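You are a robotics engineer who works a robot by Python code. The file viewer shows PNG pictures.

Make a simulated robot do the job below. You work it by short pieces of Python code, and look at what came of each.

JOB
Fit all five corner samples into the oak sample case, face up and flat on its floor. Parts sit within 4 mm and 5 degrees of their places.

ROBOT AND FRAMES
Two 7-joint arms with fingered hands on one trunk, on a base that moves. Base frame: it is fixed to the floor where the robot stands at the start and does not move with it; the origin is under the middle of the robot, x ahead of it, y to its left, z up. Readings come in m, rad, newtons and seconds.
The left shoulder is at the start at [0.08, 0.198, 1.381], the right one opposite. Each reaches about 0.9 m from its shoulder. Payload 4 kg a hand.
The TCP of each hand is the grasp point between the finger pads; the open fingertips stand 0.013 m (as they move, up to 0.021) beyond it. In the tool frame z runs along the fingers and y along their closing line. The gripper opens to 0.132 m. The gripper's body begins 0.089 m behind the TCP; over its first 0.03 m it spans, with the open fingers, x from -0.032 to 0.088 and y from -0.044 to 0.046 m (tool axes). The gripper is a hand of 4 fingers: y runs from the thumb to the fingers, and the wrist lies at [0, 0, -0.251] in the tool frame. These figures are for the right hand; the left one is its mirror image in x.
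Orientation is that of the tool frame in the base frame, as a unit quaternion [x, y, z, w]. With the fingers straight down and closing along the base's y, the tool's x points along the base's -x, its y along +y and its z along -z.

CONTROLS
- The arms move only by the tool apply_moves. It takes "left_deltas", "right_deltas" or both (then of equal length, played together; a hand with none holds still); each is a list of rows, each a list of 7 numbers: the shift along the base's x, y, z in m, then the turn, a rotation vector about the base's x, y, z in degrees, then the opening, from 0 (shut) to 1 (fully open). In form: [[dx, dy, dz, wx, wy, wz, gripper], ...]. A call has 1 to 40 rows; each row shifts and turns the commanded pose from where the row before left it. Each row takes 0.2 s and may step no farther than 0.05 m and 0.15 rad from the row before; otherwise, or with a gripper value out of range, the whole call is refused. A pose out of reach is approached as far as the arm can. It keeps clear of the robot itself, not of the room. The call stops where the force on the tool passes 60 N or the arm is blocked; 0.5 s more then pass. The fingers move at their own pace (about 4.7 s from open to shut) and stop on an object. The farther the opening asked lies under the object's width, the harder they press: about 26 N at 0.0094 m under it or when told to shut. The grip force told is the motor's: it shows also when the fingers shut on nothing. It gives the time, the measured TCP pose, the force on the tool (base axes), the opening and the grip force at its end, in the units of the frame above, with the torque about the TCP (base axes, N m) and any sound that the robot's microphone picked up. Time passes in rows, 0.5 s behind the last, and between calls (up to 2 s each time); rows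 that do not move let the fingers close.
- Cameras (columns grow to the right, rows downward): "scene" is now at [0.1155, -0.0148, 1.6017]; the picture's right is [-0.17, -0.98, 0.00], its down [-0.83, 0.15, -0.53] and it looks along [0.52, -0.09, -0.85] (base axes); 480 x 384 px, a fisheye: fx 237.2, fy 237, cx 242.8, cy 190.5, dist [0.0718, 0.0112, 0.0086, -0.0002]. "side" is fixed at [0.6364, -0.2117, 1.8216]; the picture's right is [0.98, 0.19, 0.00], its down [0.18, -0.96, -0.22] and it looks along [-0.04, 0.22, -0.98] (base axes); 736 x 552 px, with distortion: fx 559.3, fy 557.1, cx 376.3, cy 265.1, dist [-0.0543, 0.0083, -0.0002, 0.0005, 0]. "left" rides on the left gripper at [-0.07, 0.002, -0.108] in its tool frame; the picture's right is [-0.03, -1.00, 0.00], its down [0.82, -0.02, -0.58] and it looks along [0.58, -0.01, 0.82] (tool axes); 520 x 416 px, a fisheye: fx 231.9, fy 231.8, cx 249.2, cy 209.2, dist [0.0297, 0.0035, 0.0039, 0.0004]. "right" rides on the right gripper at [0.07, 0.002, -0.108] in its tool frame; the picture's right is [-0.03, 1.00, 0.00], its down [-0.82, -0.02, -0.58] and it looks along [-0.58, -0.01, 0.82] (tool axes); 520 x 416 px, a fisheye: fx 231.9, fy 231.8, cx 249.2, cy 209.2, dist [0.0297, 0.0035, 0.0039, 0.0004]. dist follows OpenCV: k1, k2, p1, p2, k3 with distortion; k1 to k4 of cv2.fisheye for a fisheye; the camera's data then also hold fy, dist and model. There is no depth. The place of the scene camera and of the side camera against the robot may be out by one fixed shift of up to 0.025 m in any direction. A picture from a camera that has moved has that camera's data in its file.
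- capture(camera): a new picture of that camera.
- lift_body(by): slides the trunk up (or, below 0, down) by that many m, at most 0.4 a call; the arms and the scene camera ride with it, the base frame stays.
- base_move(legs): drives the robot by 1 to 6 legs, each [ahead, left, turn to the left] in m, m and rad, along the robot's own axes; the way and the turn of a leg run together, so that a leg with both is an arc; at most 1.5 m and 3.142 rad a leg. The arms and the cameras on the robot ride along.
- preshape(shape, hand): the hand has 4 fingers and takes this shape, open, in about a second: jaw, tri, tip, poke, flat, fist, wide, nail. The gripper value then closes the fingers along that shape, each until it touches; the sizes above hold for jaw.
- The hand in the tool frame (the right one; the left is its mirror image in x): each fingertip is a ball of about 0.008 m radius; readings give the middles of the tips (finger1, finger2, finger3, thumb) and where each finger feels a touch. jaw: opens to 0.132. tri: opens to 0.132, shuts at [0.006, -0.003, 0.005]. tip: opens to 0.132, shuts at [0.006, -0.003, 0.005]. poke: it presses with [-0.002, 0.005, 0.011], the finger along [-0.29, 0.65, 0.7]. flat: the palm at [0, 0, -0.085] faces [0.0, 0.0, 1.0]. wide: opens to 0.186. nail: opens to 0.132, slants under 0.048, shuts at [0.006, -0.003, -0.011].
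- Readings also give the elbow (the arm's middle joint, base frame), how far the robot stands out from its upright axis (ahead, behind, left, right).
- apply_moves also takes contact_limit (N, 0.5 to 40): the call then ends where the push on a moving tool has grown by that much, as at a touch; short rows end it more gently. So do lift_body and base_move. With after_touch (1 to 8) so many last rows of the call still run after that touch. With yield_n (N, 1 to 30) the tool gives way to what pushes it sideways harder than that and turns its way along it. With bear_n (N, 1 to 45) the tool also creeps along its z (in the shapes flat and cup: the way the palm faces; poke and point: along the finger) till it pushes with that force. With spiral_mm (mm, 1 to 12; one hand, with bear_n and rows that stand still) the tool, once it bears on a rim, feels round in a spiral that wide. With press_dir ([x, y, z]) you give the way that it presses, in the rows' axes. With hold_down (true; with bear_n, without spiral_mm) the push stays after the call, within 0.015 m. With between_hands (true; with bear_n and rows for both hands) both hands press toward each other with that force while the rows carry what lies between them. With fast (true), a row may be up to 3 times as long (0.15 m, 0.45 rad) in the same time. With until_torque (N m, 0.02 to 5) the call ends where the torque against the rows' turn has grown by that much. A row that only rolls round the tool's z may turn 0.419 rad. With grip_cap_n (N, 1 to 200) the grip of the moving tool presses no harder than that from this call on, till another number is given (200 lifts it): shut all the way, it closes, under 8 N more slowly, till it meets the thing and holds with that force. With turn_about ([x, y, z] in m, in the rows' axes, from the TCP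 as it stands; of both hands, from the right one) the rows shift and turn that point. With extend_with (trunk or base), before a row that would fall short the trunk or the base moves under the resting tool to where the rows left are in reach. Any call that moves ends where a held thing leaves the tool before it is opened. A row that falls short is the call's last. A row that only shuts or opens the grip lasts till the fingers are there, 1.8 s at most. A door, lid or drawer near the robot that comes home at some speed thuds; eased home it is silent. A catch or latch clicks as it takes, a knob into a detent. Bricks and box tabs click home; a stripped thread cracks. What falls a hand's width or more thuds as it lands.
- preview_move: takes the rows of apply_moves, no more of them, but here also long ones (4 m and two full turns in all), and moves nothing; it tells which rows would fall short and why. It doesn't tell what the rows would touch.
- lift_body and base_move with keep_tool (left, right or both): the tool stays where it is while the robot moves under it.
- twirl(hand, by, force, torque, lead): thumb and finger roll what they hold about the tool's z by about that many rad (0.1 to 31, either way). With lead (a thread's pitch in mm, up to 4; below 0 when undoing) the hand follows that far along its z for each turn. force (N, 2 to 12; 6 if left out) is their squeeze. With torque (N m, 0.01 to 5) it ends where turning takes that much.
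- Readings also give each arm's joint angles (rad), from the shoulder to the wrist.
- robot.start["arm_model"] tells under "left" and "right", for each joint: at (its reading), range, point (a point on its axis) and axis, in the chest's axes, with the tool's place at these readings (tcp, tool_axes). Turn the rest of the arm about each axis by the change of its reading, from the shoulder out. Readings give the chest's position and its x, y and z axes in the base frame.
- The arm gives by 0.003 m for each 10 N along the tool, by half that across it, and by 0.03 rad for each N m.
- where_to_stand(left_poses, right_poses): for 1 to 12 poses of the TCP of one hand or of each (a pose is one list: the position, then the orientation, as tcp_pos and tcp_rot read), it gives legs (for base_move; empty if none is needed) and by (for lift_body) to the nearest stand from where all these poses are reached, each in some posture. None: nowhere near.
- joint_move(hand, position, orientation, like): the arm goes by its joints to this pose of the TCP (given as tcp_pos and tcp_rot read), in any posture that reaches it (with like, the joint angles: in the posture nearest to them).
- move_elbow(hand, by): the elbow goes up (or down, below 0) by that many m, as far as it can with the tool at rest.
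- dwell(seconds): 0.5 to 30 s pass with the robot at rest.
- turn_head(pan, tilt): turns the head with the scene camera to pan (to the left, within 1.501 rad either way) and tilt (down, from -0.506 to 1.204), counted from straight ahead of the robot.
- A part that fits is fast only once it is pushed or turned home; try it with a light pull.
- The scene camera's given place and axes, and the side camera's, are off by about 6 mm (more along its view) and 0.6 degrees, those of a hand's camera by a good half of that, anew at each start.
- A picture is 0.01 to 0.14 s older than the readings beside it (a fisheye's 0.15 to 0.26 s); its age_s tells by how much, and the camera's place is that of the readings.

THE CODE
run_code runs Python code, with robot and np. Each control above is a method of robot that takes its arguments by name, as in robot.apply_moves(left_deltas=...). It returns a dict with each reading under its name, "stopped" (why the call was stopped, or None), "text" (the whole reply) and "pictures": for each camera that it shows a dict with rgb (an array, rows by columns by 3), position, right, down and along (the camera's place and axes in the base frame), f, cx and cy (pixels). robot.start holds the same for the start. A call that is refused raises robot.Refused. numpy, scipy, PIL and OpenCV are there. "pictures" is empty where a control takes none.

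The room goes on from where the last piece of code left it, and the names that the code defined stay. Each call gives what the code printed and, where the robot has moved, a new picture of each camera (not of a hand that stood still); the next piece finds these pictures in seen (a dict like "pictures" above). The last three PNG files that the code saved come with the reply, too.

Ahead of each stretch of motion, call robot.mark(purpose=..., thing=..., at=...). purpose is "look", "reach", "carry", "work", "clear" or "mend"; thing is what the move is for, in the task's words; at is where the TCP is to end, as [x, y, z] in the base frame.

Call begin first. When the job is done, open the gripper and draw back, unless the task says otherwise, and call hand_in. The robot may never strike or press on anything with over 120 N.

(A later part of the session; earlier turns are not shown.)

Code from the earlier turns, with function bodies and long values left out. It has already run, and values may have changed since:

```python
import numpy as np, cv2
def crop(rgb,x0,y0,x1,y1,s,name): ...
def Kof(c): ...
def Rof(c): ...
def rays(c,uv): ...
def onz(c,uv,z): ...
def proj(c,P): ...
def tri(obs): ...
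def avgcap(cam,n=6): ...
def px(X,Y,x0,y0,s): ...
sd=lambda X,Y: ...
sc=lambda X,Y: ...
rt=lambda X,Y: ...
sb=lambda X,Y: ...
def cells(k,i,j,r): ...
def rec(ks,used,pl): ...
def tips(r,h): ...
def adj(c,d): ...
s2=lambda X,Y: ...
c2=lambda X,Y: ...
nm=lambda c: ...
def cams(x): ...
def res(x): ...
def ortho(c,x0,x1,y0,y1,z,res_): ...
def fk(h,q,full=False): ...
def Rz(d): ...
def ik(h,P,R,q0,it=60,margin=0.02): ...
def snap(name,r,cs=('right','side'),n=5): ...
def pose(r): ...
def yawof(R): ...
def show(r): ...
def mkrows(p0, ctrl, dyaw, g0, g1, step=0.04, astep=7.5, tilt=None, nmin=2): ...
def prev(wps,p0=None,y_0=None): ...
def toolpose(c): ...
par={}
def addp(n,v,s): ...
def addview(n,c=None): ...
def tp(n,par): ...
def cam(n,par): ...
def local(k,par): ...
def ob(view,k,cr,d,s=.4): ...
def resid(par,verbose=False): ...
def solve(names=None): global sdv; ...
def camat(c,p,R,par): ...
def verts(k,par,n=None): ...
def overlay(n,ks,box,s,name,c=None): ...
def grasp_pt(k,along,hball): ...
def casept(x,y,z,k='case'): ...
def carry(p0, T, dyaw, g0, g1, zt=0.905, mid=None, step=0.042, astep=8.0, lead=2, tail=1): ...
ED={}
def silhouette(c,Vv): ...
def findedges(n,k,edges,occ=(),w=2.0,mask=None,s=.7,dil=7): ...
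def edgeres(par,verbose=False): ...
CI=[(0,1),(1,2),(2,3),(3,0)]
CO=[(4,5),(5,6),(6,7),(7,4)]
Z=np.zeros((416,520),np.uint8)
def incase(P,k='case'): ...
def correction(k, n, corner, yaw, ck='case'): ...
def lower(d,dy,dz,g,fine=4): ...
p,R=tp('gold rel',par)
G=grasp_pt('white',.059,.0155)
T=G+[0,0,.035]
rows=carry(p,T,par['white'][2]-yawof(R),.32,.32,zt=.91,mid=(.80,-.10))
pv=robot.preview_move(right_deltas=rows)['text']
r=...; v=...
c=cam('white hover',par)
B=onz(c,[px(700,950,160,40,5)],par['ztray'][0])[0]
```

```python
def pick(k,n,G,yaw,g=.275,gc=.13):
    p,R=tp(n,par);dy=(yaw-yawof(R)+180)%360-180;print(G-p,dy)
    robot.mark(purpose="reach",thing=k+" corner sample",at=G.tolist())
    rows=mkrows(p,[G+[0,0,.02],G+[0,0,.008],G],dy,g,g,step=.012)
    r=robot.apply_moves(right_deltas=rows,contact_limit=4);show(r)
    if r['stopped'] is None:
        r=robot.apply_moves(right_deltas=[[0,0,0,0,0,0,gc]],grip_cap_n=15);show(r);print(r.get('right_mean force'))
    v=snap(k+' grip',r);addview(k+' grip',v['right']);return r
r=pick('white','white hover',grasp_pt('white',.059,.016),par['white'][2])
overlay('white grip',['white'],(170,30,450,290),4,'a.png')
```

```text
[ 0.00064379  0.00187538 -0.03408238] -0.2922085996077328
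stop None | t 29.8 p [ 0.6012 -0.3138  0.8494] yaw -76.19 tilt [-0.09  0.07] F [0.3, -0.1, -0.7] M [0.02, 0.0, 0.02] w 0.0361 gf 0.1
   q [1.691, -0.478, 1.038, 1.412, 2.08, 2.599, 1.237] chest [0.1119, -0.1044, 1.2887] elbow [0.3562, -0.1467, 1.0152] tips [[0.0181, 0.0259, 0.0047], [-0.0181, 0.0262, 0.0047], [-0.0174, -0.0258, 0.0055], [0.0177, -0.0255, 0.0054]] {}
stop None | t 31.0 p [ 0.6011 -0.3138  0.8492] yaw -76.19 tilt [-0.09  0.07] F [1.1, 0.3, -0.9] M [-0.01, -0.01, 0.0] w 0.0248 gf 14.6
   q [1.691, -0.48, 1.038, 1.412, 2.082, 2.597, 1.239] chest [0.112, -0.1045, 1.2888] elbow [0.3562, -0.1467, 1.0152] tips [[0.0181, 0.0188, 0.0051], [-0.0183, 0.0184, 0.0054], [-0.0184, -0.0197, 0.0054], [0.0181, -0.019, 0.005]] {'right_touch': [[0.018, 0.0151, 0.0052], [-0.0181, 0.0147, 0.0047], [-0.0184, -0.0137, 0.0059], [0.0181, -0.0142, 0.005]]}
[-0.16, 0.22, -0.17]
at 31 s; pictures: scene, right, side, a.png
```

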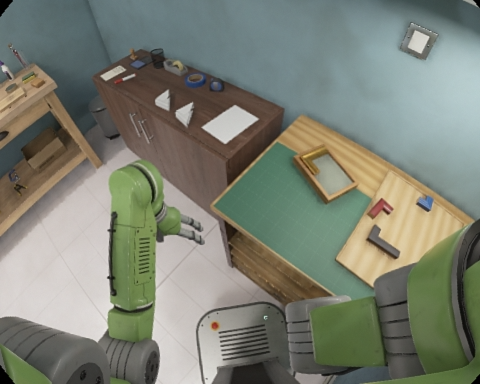

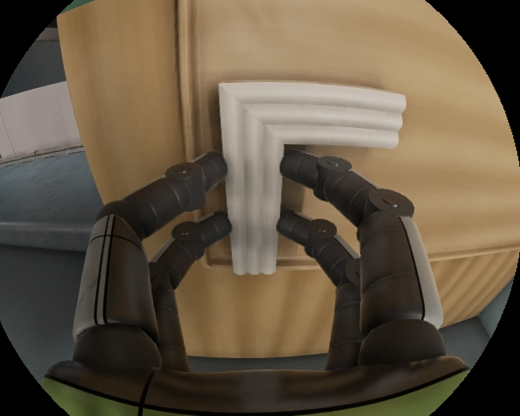

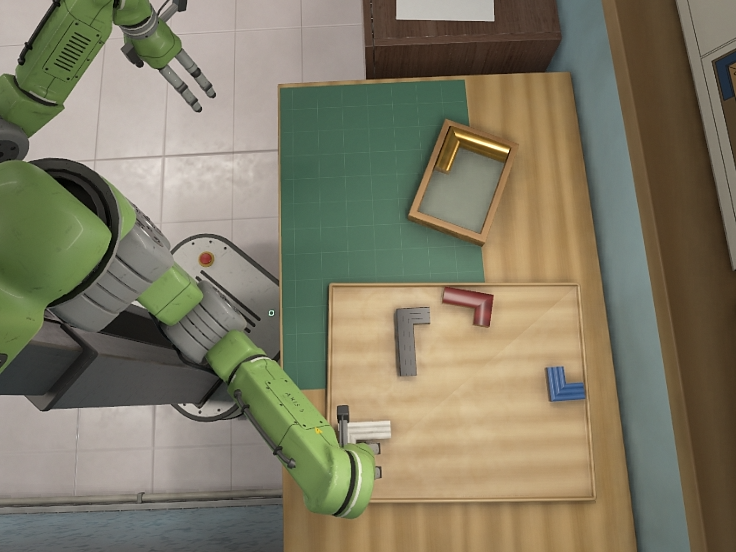

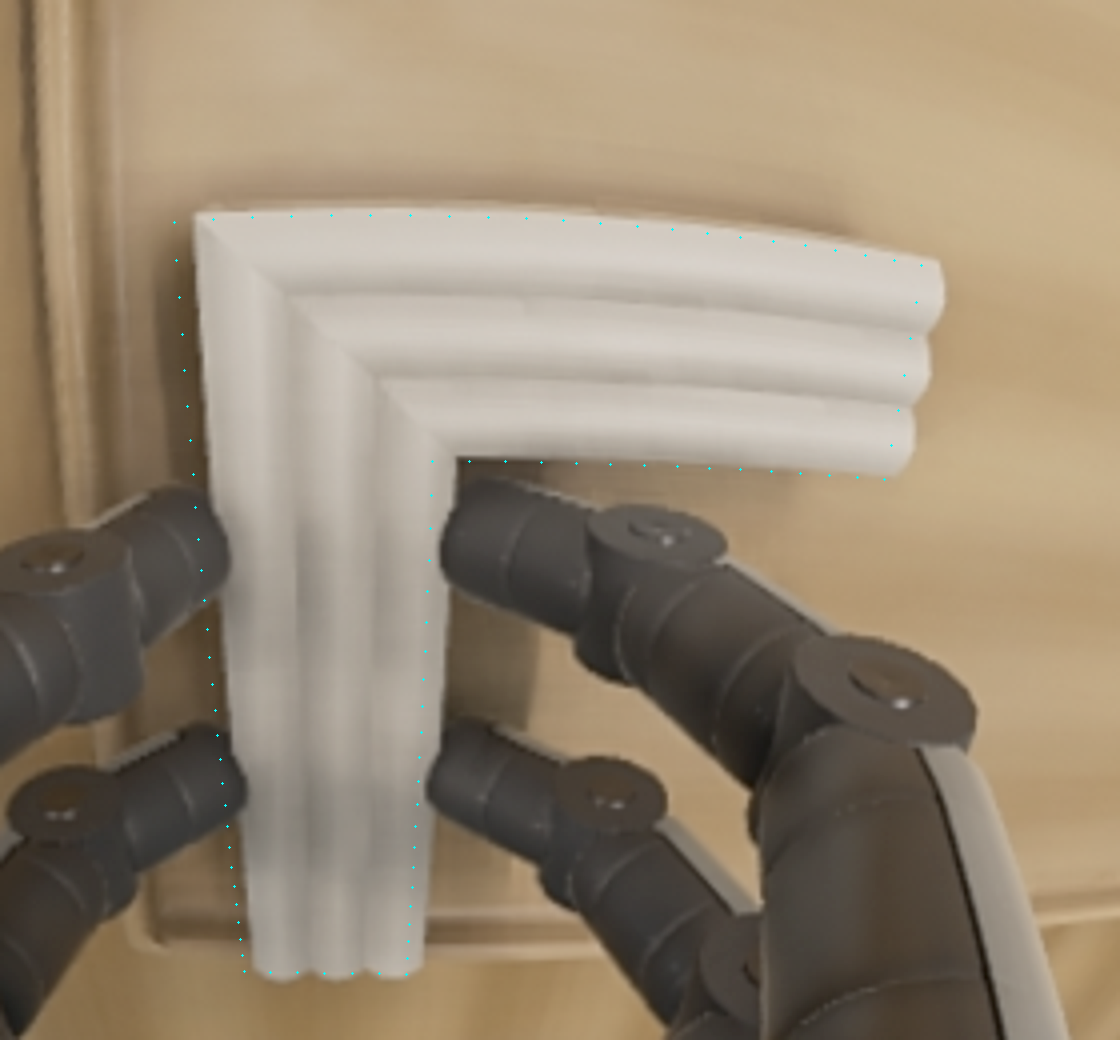

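```python
p,R=tp('white grip',par);T=casept(.0457,-.031,.888)
rows=carry(p,T,par['case'][2]+90-yawof(R),.13,.13,mid=(.77,-.13))
pv=robot.preview_move(right_deltas=rows)['text'];print(len(rows),pv)
addp('white@hand',[.059,-.014,.021,0,0,0],[.003,.0005,.003,1,.5,.5])
if pv.startswith('every'):
    robot.mark(purpose="carry",thing="white corner sample",at=casept(.0457,-.031,.869).tolist())
    r=robot.apply_moves(right_deltas=rows);show(r)
    v=snap('white over',r);addview('white over',v['right'])
    overlay('white over',['case','white@hand','gold@in'],(160,30,480,330),4,'a.png')
```

```text
26 every row is in reach
right fingertips at the last pose, as now bent (base frame): [[0.729, 0.167, 0.883], [0.735, 0.202, 0.883], [0.773, 0.196, 0.883], [0.766, 0.16, 0.883]]
stop None | t 37.4 p [0.7505 0.1804 0.8883] yaw 80.18 tilt [0. 0.] F [-0.5, 0.7, -1.3] M [0.02, -0.01, 0.02] w 0.0248 gf 15.1
   q [0.475, 0.302, 0.913, 0.6, 2.313, 2.283, -0.042] chest [0.112, -0.1025, 1.2865] elbow [0.498, 0.002, 1.1018] tips [[0.0181, 0.0188, 0.0051], [-0.0183, 0.0184, 0.0054], [-0.0184, -0.0197, 0.0054], [0.0181, -0.019, 0.005]] {'right_touch': [[0.0179, 0.0144, 0.0053], [-0.0169, 0.0143, 0.0051], [-0.0183, -0.0144, 0.0042], [0.0179, -0.0141, 0.0054]]}
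at 37 s; pictures: scene, right, side, a.png
```

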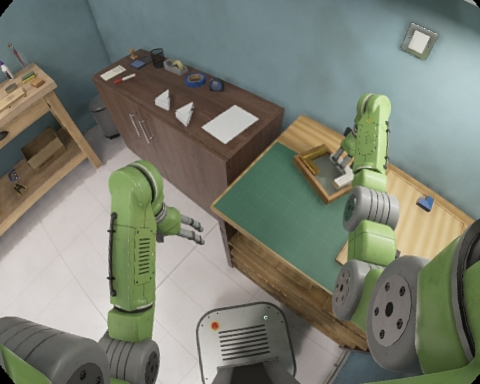

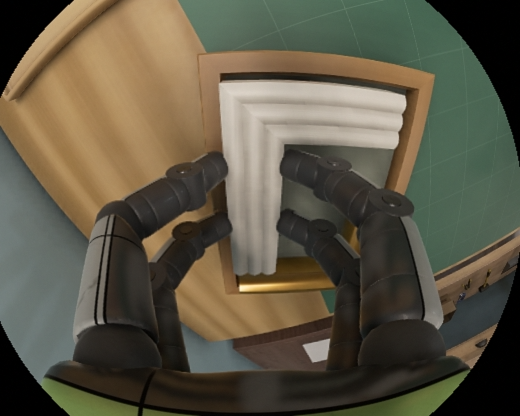

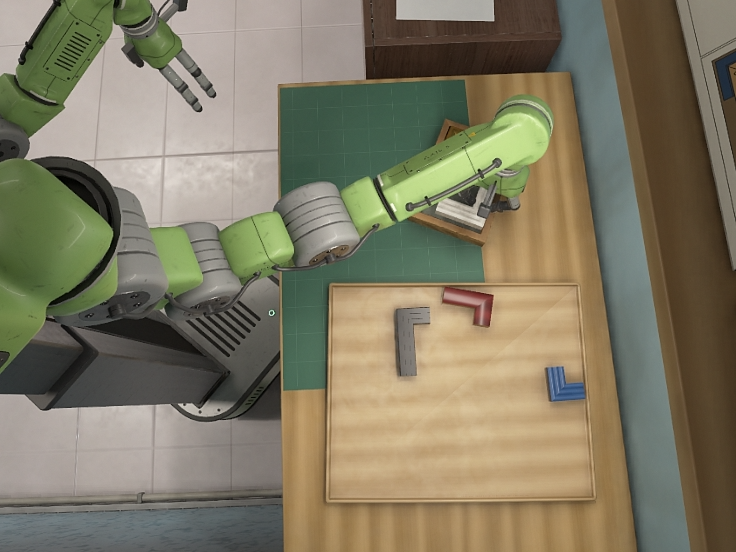

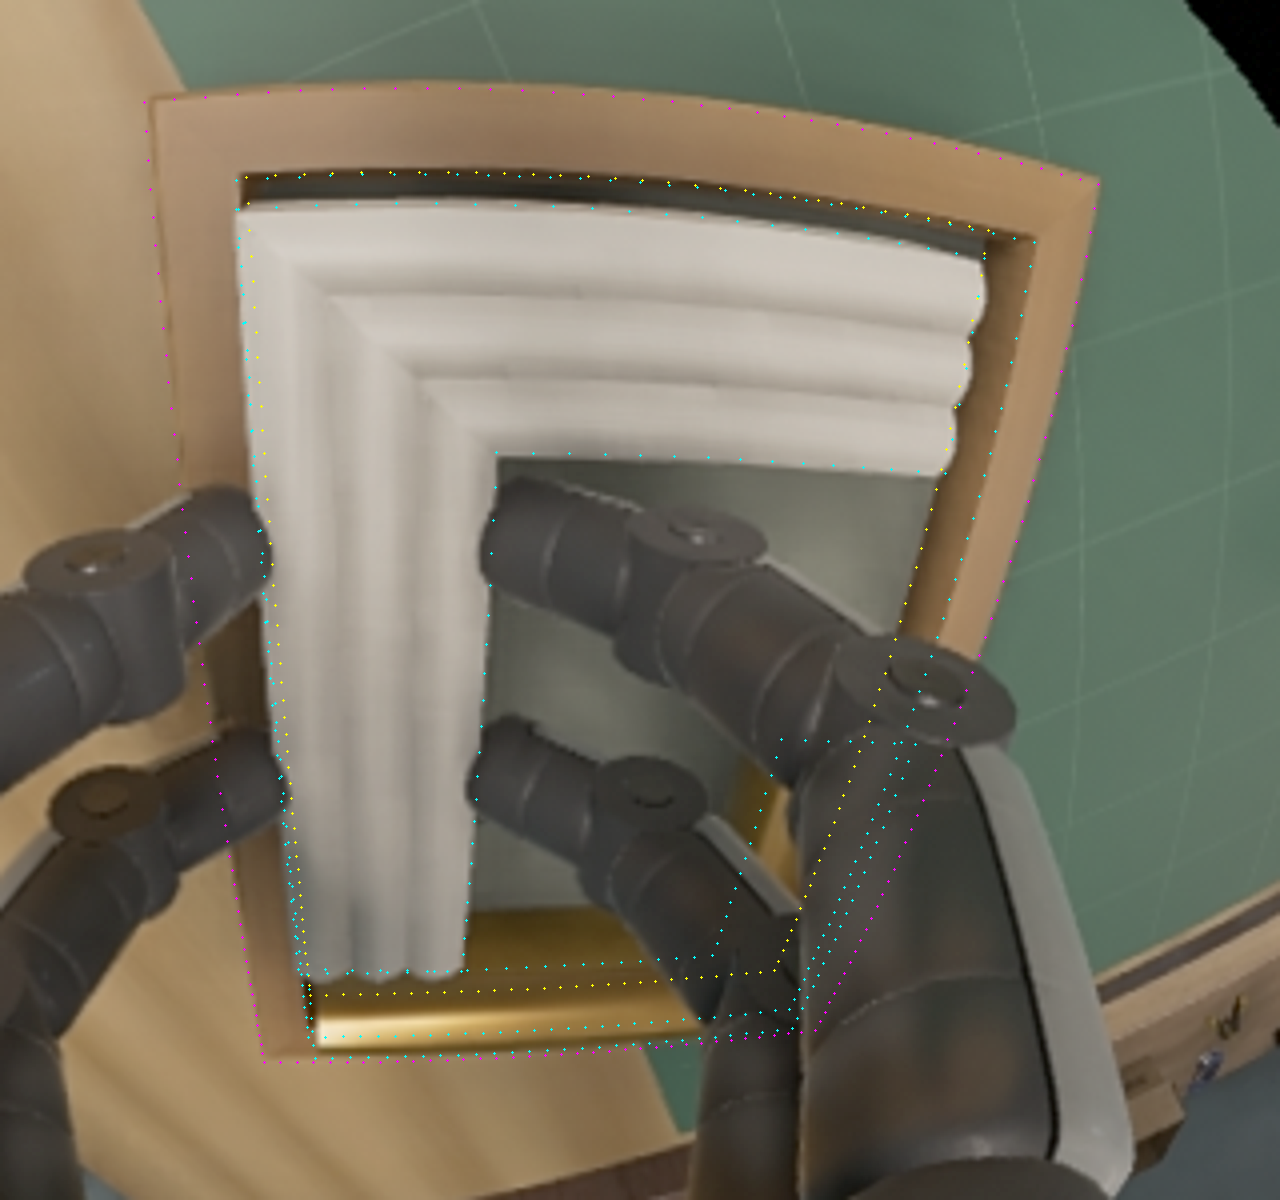

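```python
cr=(160,30,4)
ob('white over','white@hand',cr,{0:(234,212),1:(294,972),2:(463,968),3:(497,458),4:(937,477),5:(977,260)},.6)
ob('white over','case',cr,{1:(240,175),5:(152,99),0:(1036,238),4:(1101,178),8:(987,233),6:(264,1057)},.6)
solve(['white@hand','vwhite over'])
findedges('white over','white@hand',[(0,1),(2,3),(5,0)]);findedges('white over','case',[(0,1),(3,0),(4,5),(5,6),(7,4),(11,8)],occ=['white@hand','gold@in'])
print(solve());edgeres(par,'white over')
for n in ['he','fs','case','cdim','cz','cell','ztray','hwhite','white@hand','vwhite over']: print(n,par[n].round(4),sdv[n].round(4))
print((incase(verts('white@hand',par,'white over'))[6:]*1000).round(1))
d,dy=correction('white@hand','white over',(.060,-.0903),90);p,R=tp('white over',par);dz=float(par['cz'][0]+.0128-p[2]);print(d,dy,dz)
if np.abs(d).max()<.003 and abs(dy)<1.5:
    r=robot.apply_moves(right_deltas=lower(d,dy,dz,.13,fine=3),contact_limit=3);show(r)
    v=snap('white down',r);addview('white down',v['right'])
    for w_ in(4,2):
        findedges('white down','case',[(0,1),(3,0),(4,5),(5,6),(7,4),(11,8)],occ=['white@hand','gold@in'],w=w_);solve(['vwhite down'])
    edgeres(par,'white down')
    print((incase(verts('white@hand',par,'white down'))[6:]*1000).round(1))
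    overlay('white down',['case','white@hand'],(160,30,480,330),4,'a.png')
```

```text
327.91453438950424
white over white@hand {(0, 1): (19, -0.22, 0.22), (2, 3): (11, -0.27, 0.11), (5, 0): (11, -0.75, 0.61)}
white over case {(0, 1): (33, -0.05, 0.1), (3, 0): (13, -0.32, 0.1), (4, 5): (39, -0.2, 0.53), (5, 6): (22, -0.31, 0.71), (7, 4): (15, 0.05, 0.11), (11, 8): (5, 0.51, 0.04)}
he [-0.0051 -0.0021  0.0072 -0.0014  0.006  -0.0044] [0.0003 0.0002 0.0003 0.0011 0.001  0.0012]
fs [-0.0039] [0.0015]
case [ 0.7126  0.2186 -9.6286] [0.0004 0.0004 0.0738]
cdim [0.1239 0.184  0.012 ] [0.0003 0.0005 0.0001]
cz [0.8562 0.8429 0.825  0.8557] [0.0006 0.0006 0.02   0.0006]
cell [0.0302 0.0018] [0.0001 0.0001]
ztray [0.8269] [0.0006]
hwhite [0.0194 0.0206] [0.0007 0.0007]
white@hand [ 0.059  -0.0145  0.0205 -0.0699 -0.0643 -0.8082] [0.0003 0.0002 0.001  0.1111 0.3215 0.48  ]
vwhite over [ 0.0005  0.0007  0.0004 -0.0002 -0.0003  0.0003] [0.0004 0.0004 0.0004 0.0014 0.0015 0.001 ]
[[ 59.4 -88.7  24.8]
 [ 59.8  30.1  25. ]
 [ 31.4  30.2  24.6]
 [ 31.1 -60.3  24.5]
 [-29.2 -60.1  23.6]
 [-29.3 -88.5  23.5]]
[ 0.00014089 -0.00165648] 0.17787430902370716 -0.019267174111929464
stop None | t 39.6 p [0.7504 0.1792 0.8689] yaw 80.18 tilt [0. 0.] F [-0.3, 1.6, -0.1] M [-0.02, -0.04, 0.03] w 0.0248 gf 14.7
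   q [0.476, 0.298, 0.864, 0.621, 2.349, 2.227, -0.009] chest [0.1121, -0.1022, 1.2866] elbow [0.503, 0.0012, 1.0948] tips [[0.0181, 0.0188, 0.0051], [-0.0183, 0.0184, 0.0054], [-0.0184, -0.0197, 0.0054], [0.0181, -0.019, 0.005]] {'right_touch': [[0.0179, 0.014, 0.0047], [-0.0174, 0.0143, 0.005], [-0.0184, -0.0139, 0.0047], [0.0177, -0.0138, 0.005]]}
white down case {(0, 1): (7, -0.09, 0.08), (3, 0): (12, -0.3, 0.08), (4, 5): (42, -0.02, 0.19), (5, 6): (27, -0.24, 0.72), (7, 4): (16, 0.08, 0.04), (11, 8): (11, 0.31, 0.07)}
[[ 59.4 -90.6   6.8]
 [ 59.6  28.2   7.2]
 [ 31.2  28.3   6.7]
 [ 31.1 -62.2   6.5]
 [-29.3 -62.1   5.5]
 [-29.3 -90.5   5.4]]
at 40 s; pictures: scene, right, side, a.png
```

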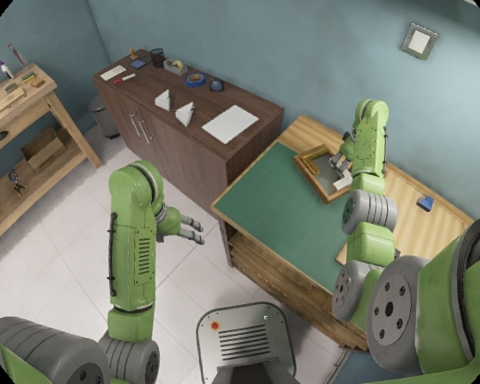

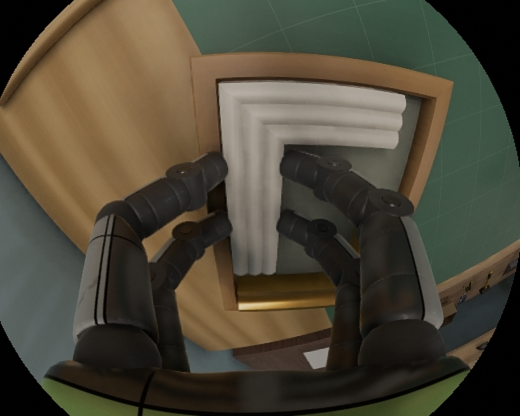

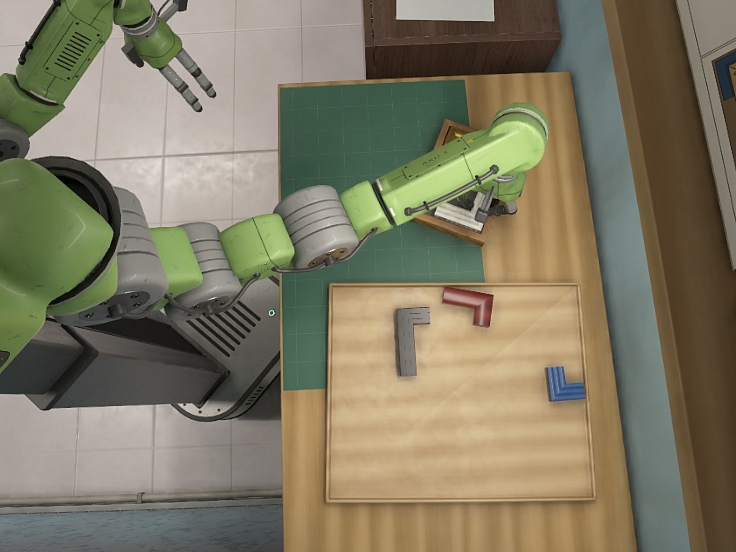

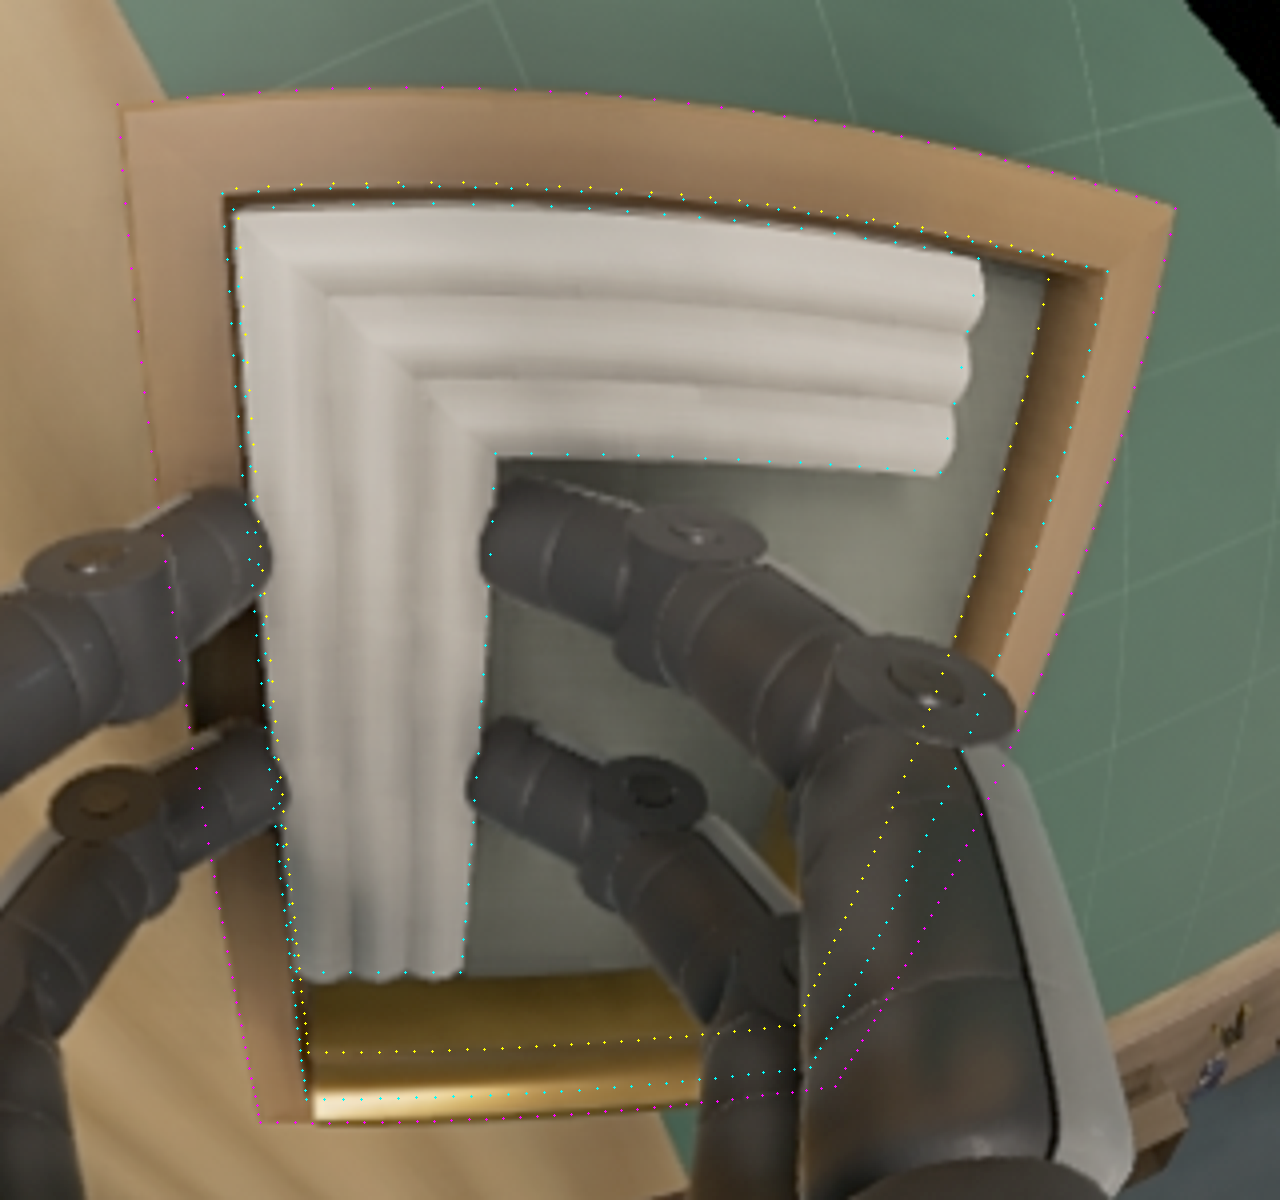

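```python
p,R=pose(r)
robot.mark(purpose="clear",thing="white corner sample",at=p.tolist())
r=robot.apply_moves(right_deltas=[[0,0,.0003,0,0,0,.2],[0,0,0,0,0,0,.3]]);show(r)
v=snap('white rel',r);addview('white rel',v['right'])
addp('white@in',[*casept(.0594,-.0905,0)[:2],par['case'][2]+90],[.003,.003,2])
for w_ in(4,2):
    findedges('white rel','case',[(0,1),(3,0),(4,5),(5,6),(7,4)],occ=['gold@in','white@in'],w=w_);solve(['vwhite rel'])
overlay('white rel',['case','white@in'],(160,30,480,330),4,'a.png')
```

```text
stop None | t 40.9 p [0.7502 0.1787 0.8693] yaw 80.18 tilt [0. 0.] F [-0.1, 0.6, 0.9] M [0.02, 0.01, -0.02] w 0.0392 gf 0.0
   q [0.478, 0.298, 0.864, 0.62, 2.347, 2.229, -0.01] chest [0.112, -0.1025, 1.2866] elbow [0.4997, 0.0016, 1.0927] tips [[0.0179, 0.0288, 0.0059], [-0.0185, 0.0275, 0.0057], [-0.0181, -0.0279, 0.005], [0.0171, -0.0279, 0.005]] {}
at 41 s; pictures: scene, right, side, a.png
```

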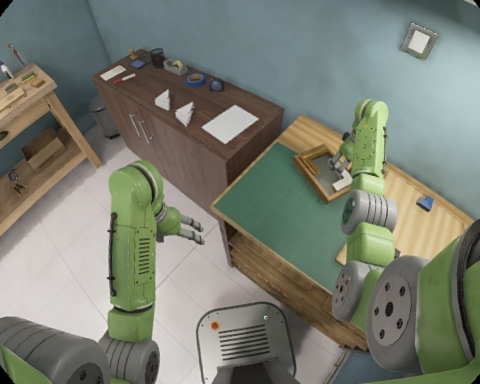

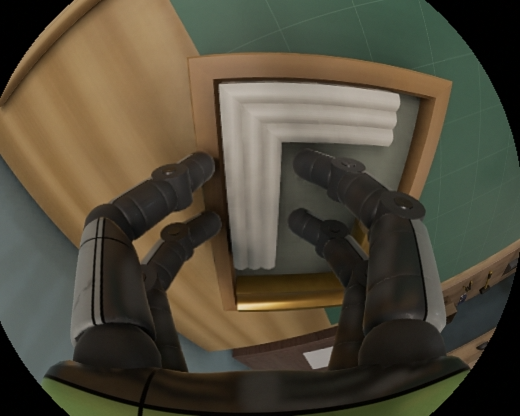

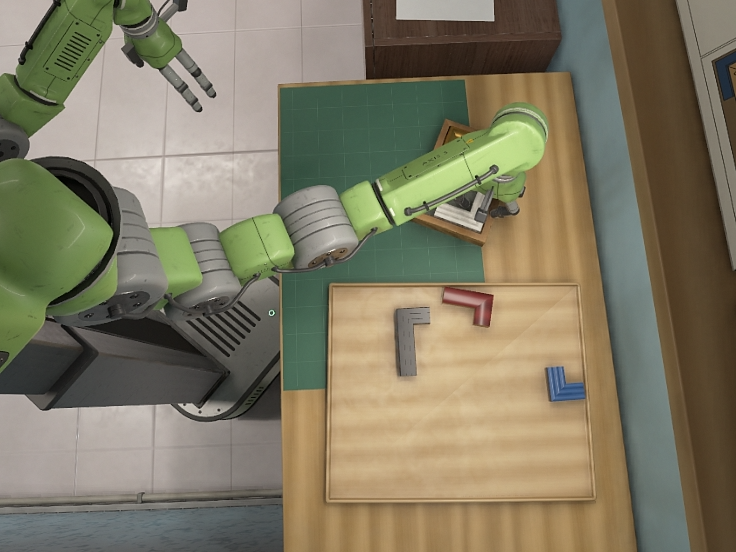

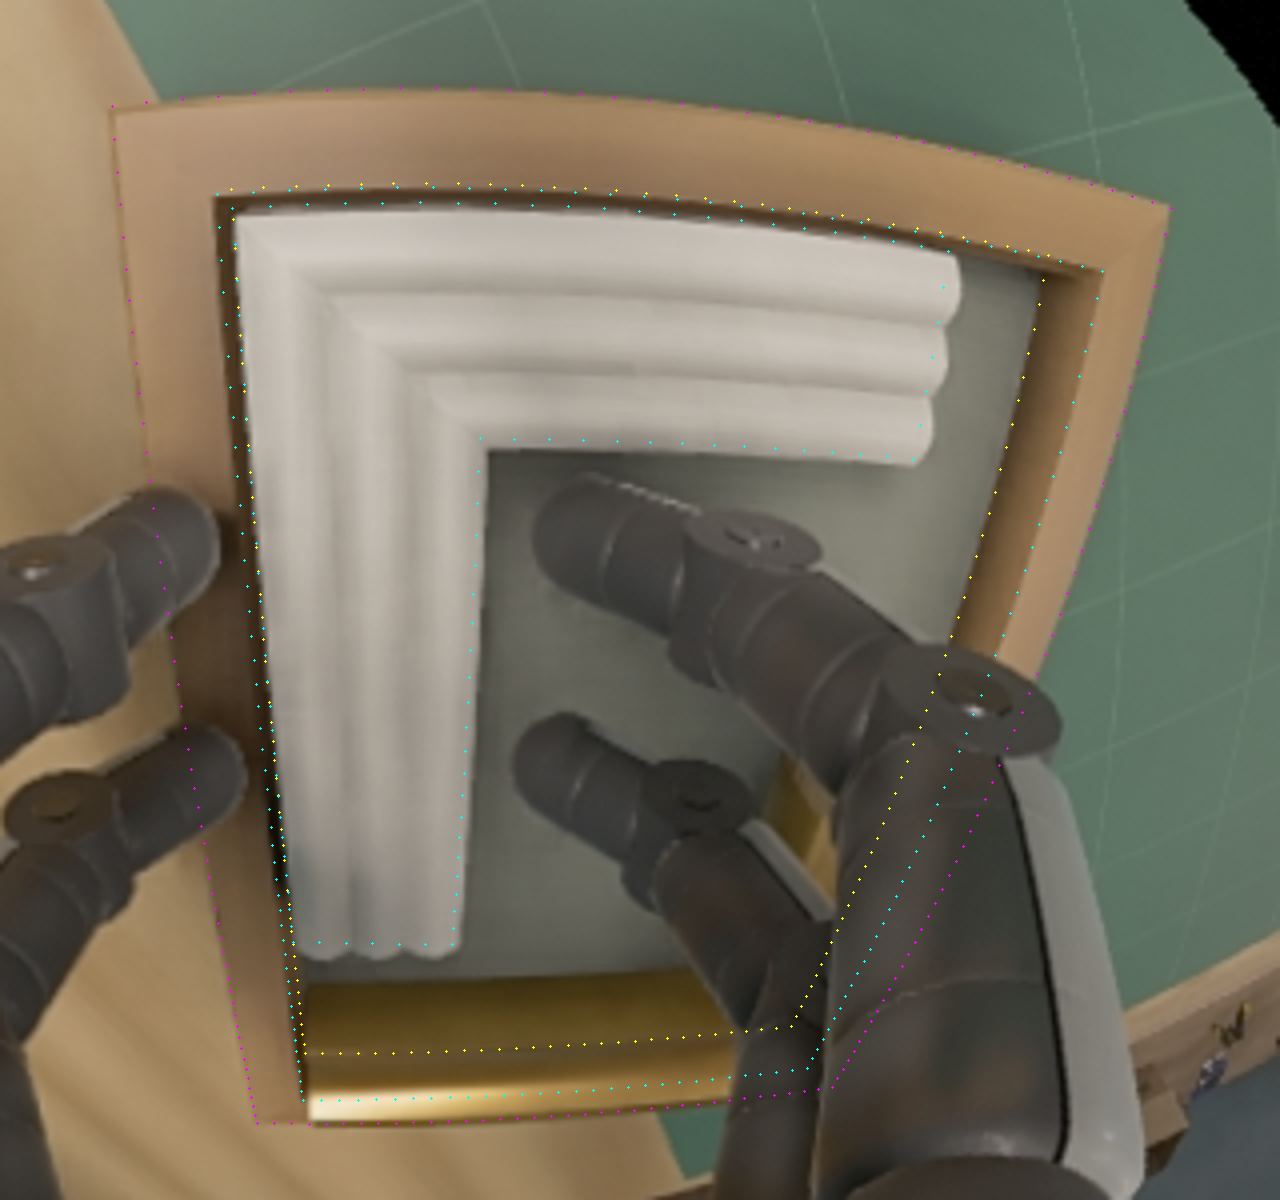

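```python
ob('white rel','white@in',(160,30,4),{0:(235,216),1:(291,948),2:(460,946),3:(488,450),4:(915,466),5:(955,256)},.6)
solve(['white@in']);print((incase(verts('white@in',par))[6:]*1000).round(1))
p,R=tp('white rel',par);G=grasp_pt('grey',.059,.0145);T=G+[0,0,.035]
rows=carry(p,T,par['grey'][2]+180-yawof(R),.3,.3,zt=.905,mid=(.73,.03))
pv=robot.preview_move(right_deltas=rows)['text'];print(len(rows),pv)
if pv.startswith('every'):
    robot.mark(purpose="reach",thing="grey corner sample",at=G.tolist())
    r=robot.apply_moves(right_deltas=rows);show(r)
    v=snap('grey hover',r);addview('grey hover',v['right'])
    overlay('grey hover',['grey'],(140,50,380,290),5,'a.png')
    crop(v['side']['rgb'],395,105,535,255,7,'b.png')
```

```text
[[ 58.8 -89.5   0. ]
 [ 58.6  29.4   0. ]
 [ 30.2  29.3   0. ]
 [ 30.4 -61.2   0. ]
 [-29.9 -61.3   0. ]
 [-29.9 -89.7   0. ]]
13 every row is in reach
right fingertips at the last pose, as now bent (base frame): [[0.639, -0.126, 0.874], [0.63, -0.091, 0.874], [0.685, -0.077, 0.875], [0.693, -0.112, 0.875]]
stop None | t 43.9 p [ 0.6611 -0.1022  0.8806] yaw 103.97 tilt [ 0.09 -0.07] F [-0.4, -1.0, 0.5] M [-0.01, -0.02, 0.03] w 0.0393 gf 0.1
   q [1.025, -0.677, 1.494, 1.11, 2.159, 2.498, -1.157] chest [0.1099, -0.1032, 1.2802] elbow [0.3607, -0.1215, 1.0613] tips [[0.0179, 0.0288, 0.0059], [-0.0185, 0.0275, 0.0057], [-0.0181, -0.0279, 0.005], [0.0171, -0.0279, 0.005]] {}
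at 44 s; pictures: scene, right, side, a.png, b.png
```

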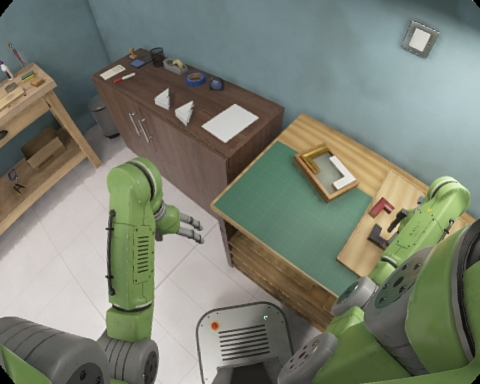

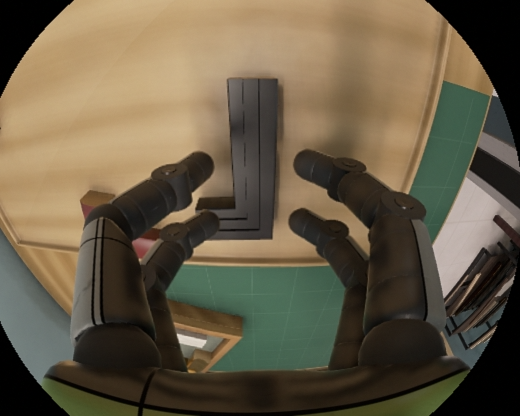

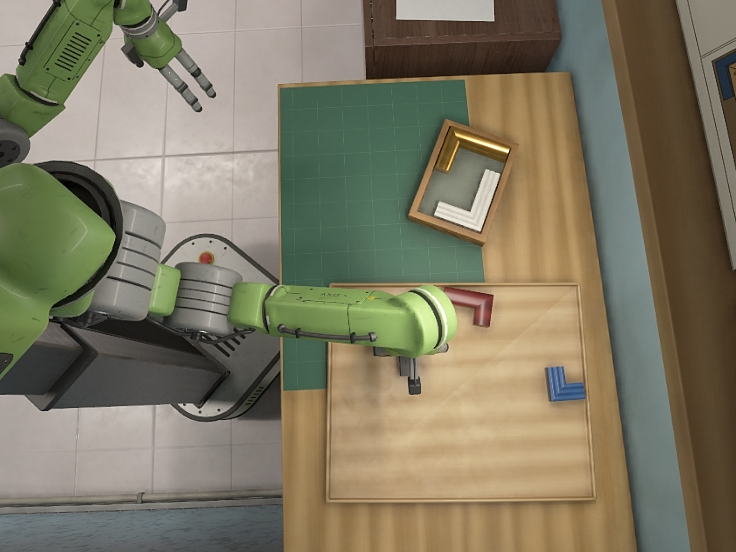

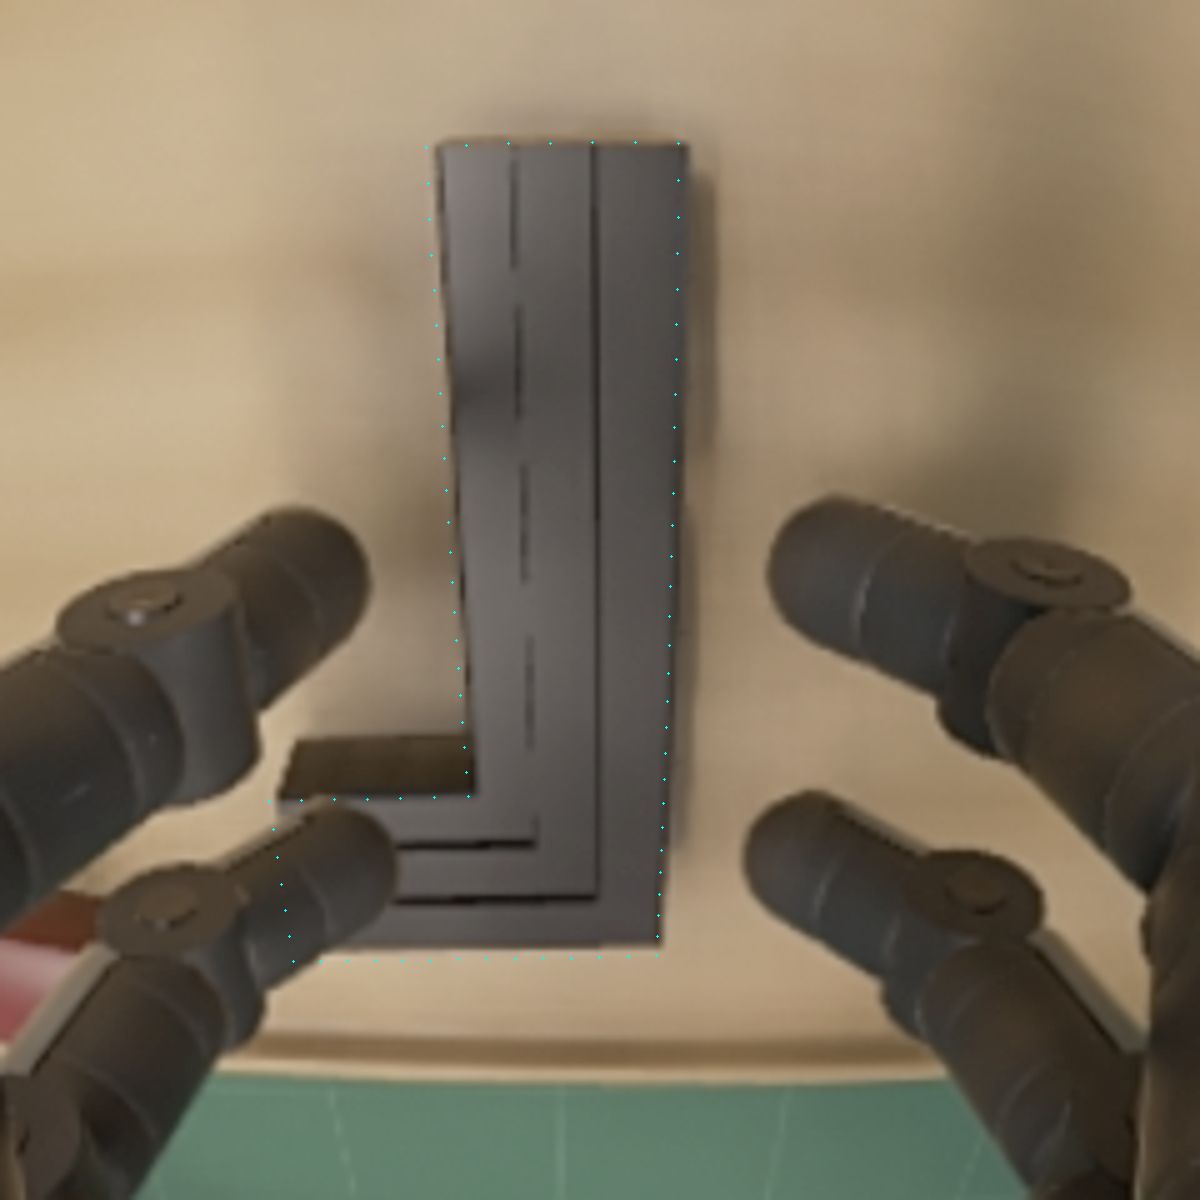

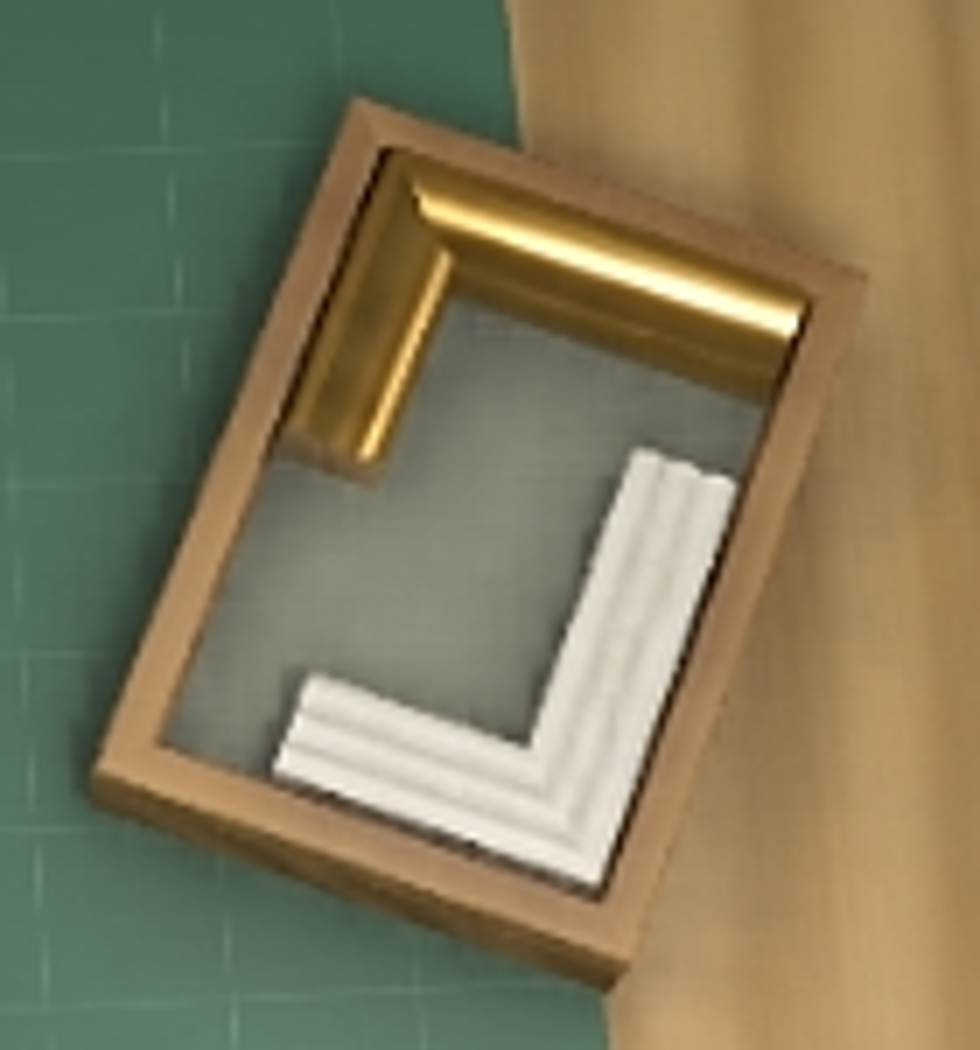

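```python
ob('grey hover','grey',(140,50,5),{0:(663,944),1:(689,144),2:(438,144),3:(476,794),4:(279,799),10:(294,739)},.4)
solve(['vgrey hover','grey'])
findedges('grey hover','grey',[(0,1),(1,2),(2,3),(5,0)],w=1.5)
print(solve());edgeres(par,'grey hover')
for n in ['he','cz','cell','ztray','hgrey','grey','vgrey hover']: print(n,par[n].round(4),sdv[n].round(4))
r=pick('grey','grey hover',grasp_pt('grey',.059,.0145),par['grey'][2]+180)
addp('grey@hand',[-.059,.0142,.0195,180,0,0],[.003,.0005,.002,1,.4,.4])
overlay('grey grip',['grey@hand'],(140,60,380,300),5,'a.png')
```

```text
391.93862436882716
grey hover grey {(0, 1): (25, -0.19, 0.21), (1, 2): (7, -0.08, 0.55), (2, 3): (19, -0.55, 0.69), (5, 0): (7, 0.2, 0.15)}
he [-0.005  -0.0021  0.0069 -0.0015  0.0066 -0.0042] [0.0002 0.0002 0.0003 0.001  0.001  0.0011]
cz [0.8559 0.8425 0.825  0.8553] [0.0005 0.0005 0.02   0.0005]
cell [0.0301 0.0017] [0.0001 0.0001]
ztray [0.8264] [0.0005]
hgrey [0.0202 0.0165] [0.0004 0.0004]
grey [  0.6338  -0.0471 -76.0174] [0.0004 0.0004 0.122 ]
vgrey hover [ 0.001   0.0004  0.0004  0.0008  0.0005 -0.0001] [0.0004 0.0005 0.0005 0.0016 0.0015 0.0014]
[-0.0010871   0.00086502 -0.03555075] 0.12561216691011623
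stop None | t 46.1 p [ 0.6606 -0.1006  0.8456] yaw 103.97 tilt [ 0.09 -0.07] F [-1.4, 0.7, -0.2] M [0.03, 0.02, 0.0] w 0.0367 gf 0.1
   q [1.025, -0.641, 1.351, 1.155, 2.244, 2.381, -1.072] chest [0.1097, -0.1033, 1.2802] elbow [0.3565, -0.1203, 1.0424] tips [[0.0177, 0.0264, 0.0047], [-0.0182, 0.0263, 0.0048], [-0.018, -0.0258, 0.0051], [0.0176, -0.0252, 0.0048]] {}
stop None | t 47.3 p [ 0.6606 -0.1006  0.8454] yaw 103.97 tilt [ 0.02 -0.16] F [0.5, -0.3, -0.6] M [-0.01, 0.02, -0.04] w 0.0254 gf 15.0
   q [1.025, -0.641, 1.351, 1.157, 2.244, 2.381, -1.072] chest [0.1098, -0.1033, 1.2801] elbow [0.3565, -0.1203, 1.0424] tips [[0.0182, 0.0199, 0.0046], [-0.0175, 0.0192, 0.0053], [-0.018, -0.0206, 0.005], [0.018, -0.0186, 0.0034]] {'right_touch': [[0.0185, 0.0157, 0.0058], [-0.0178, 0.0145, 0.0052], [-0.0177, -0.0142, 0.0049], [0.018, -0.014, 0.0043]]}
[-0.05, -0.17, 0.02]
at 47 s; pictures: scene, right, side, a.png
```

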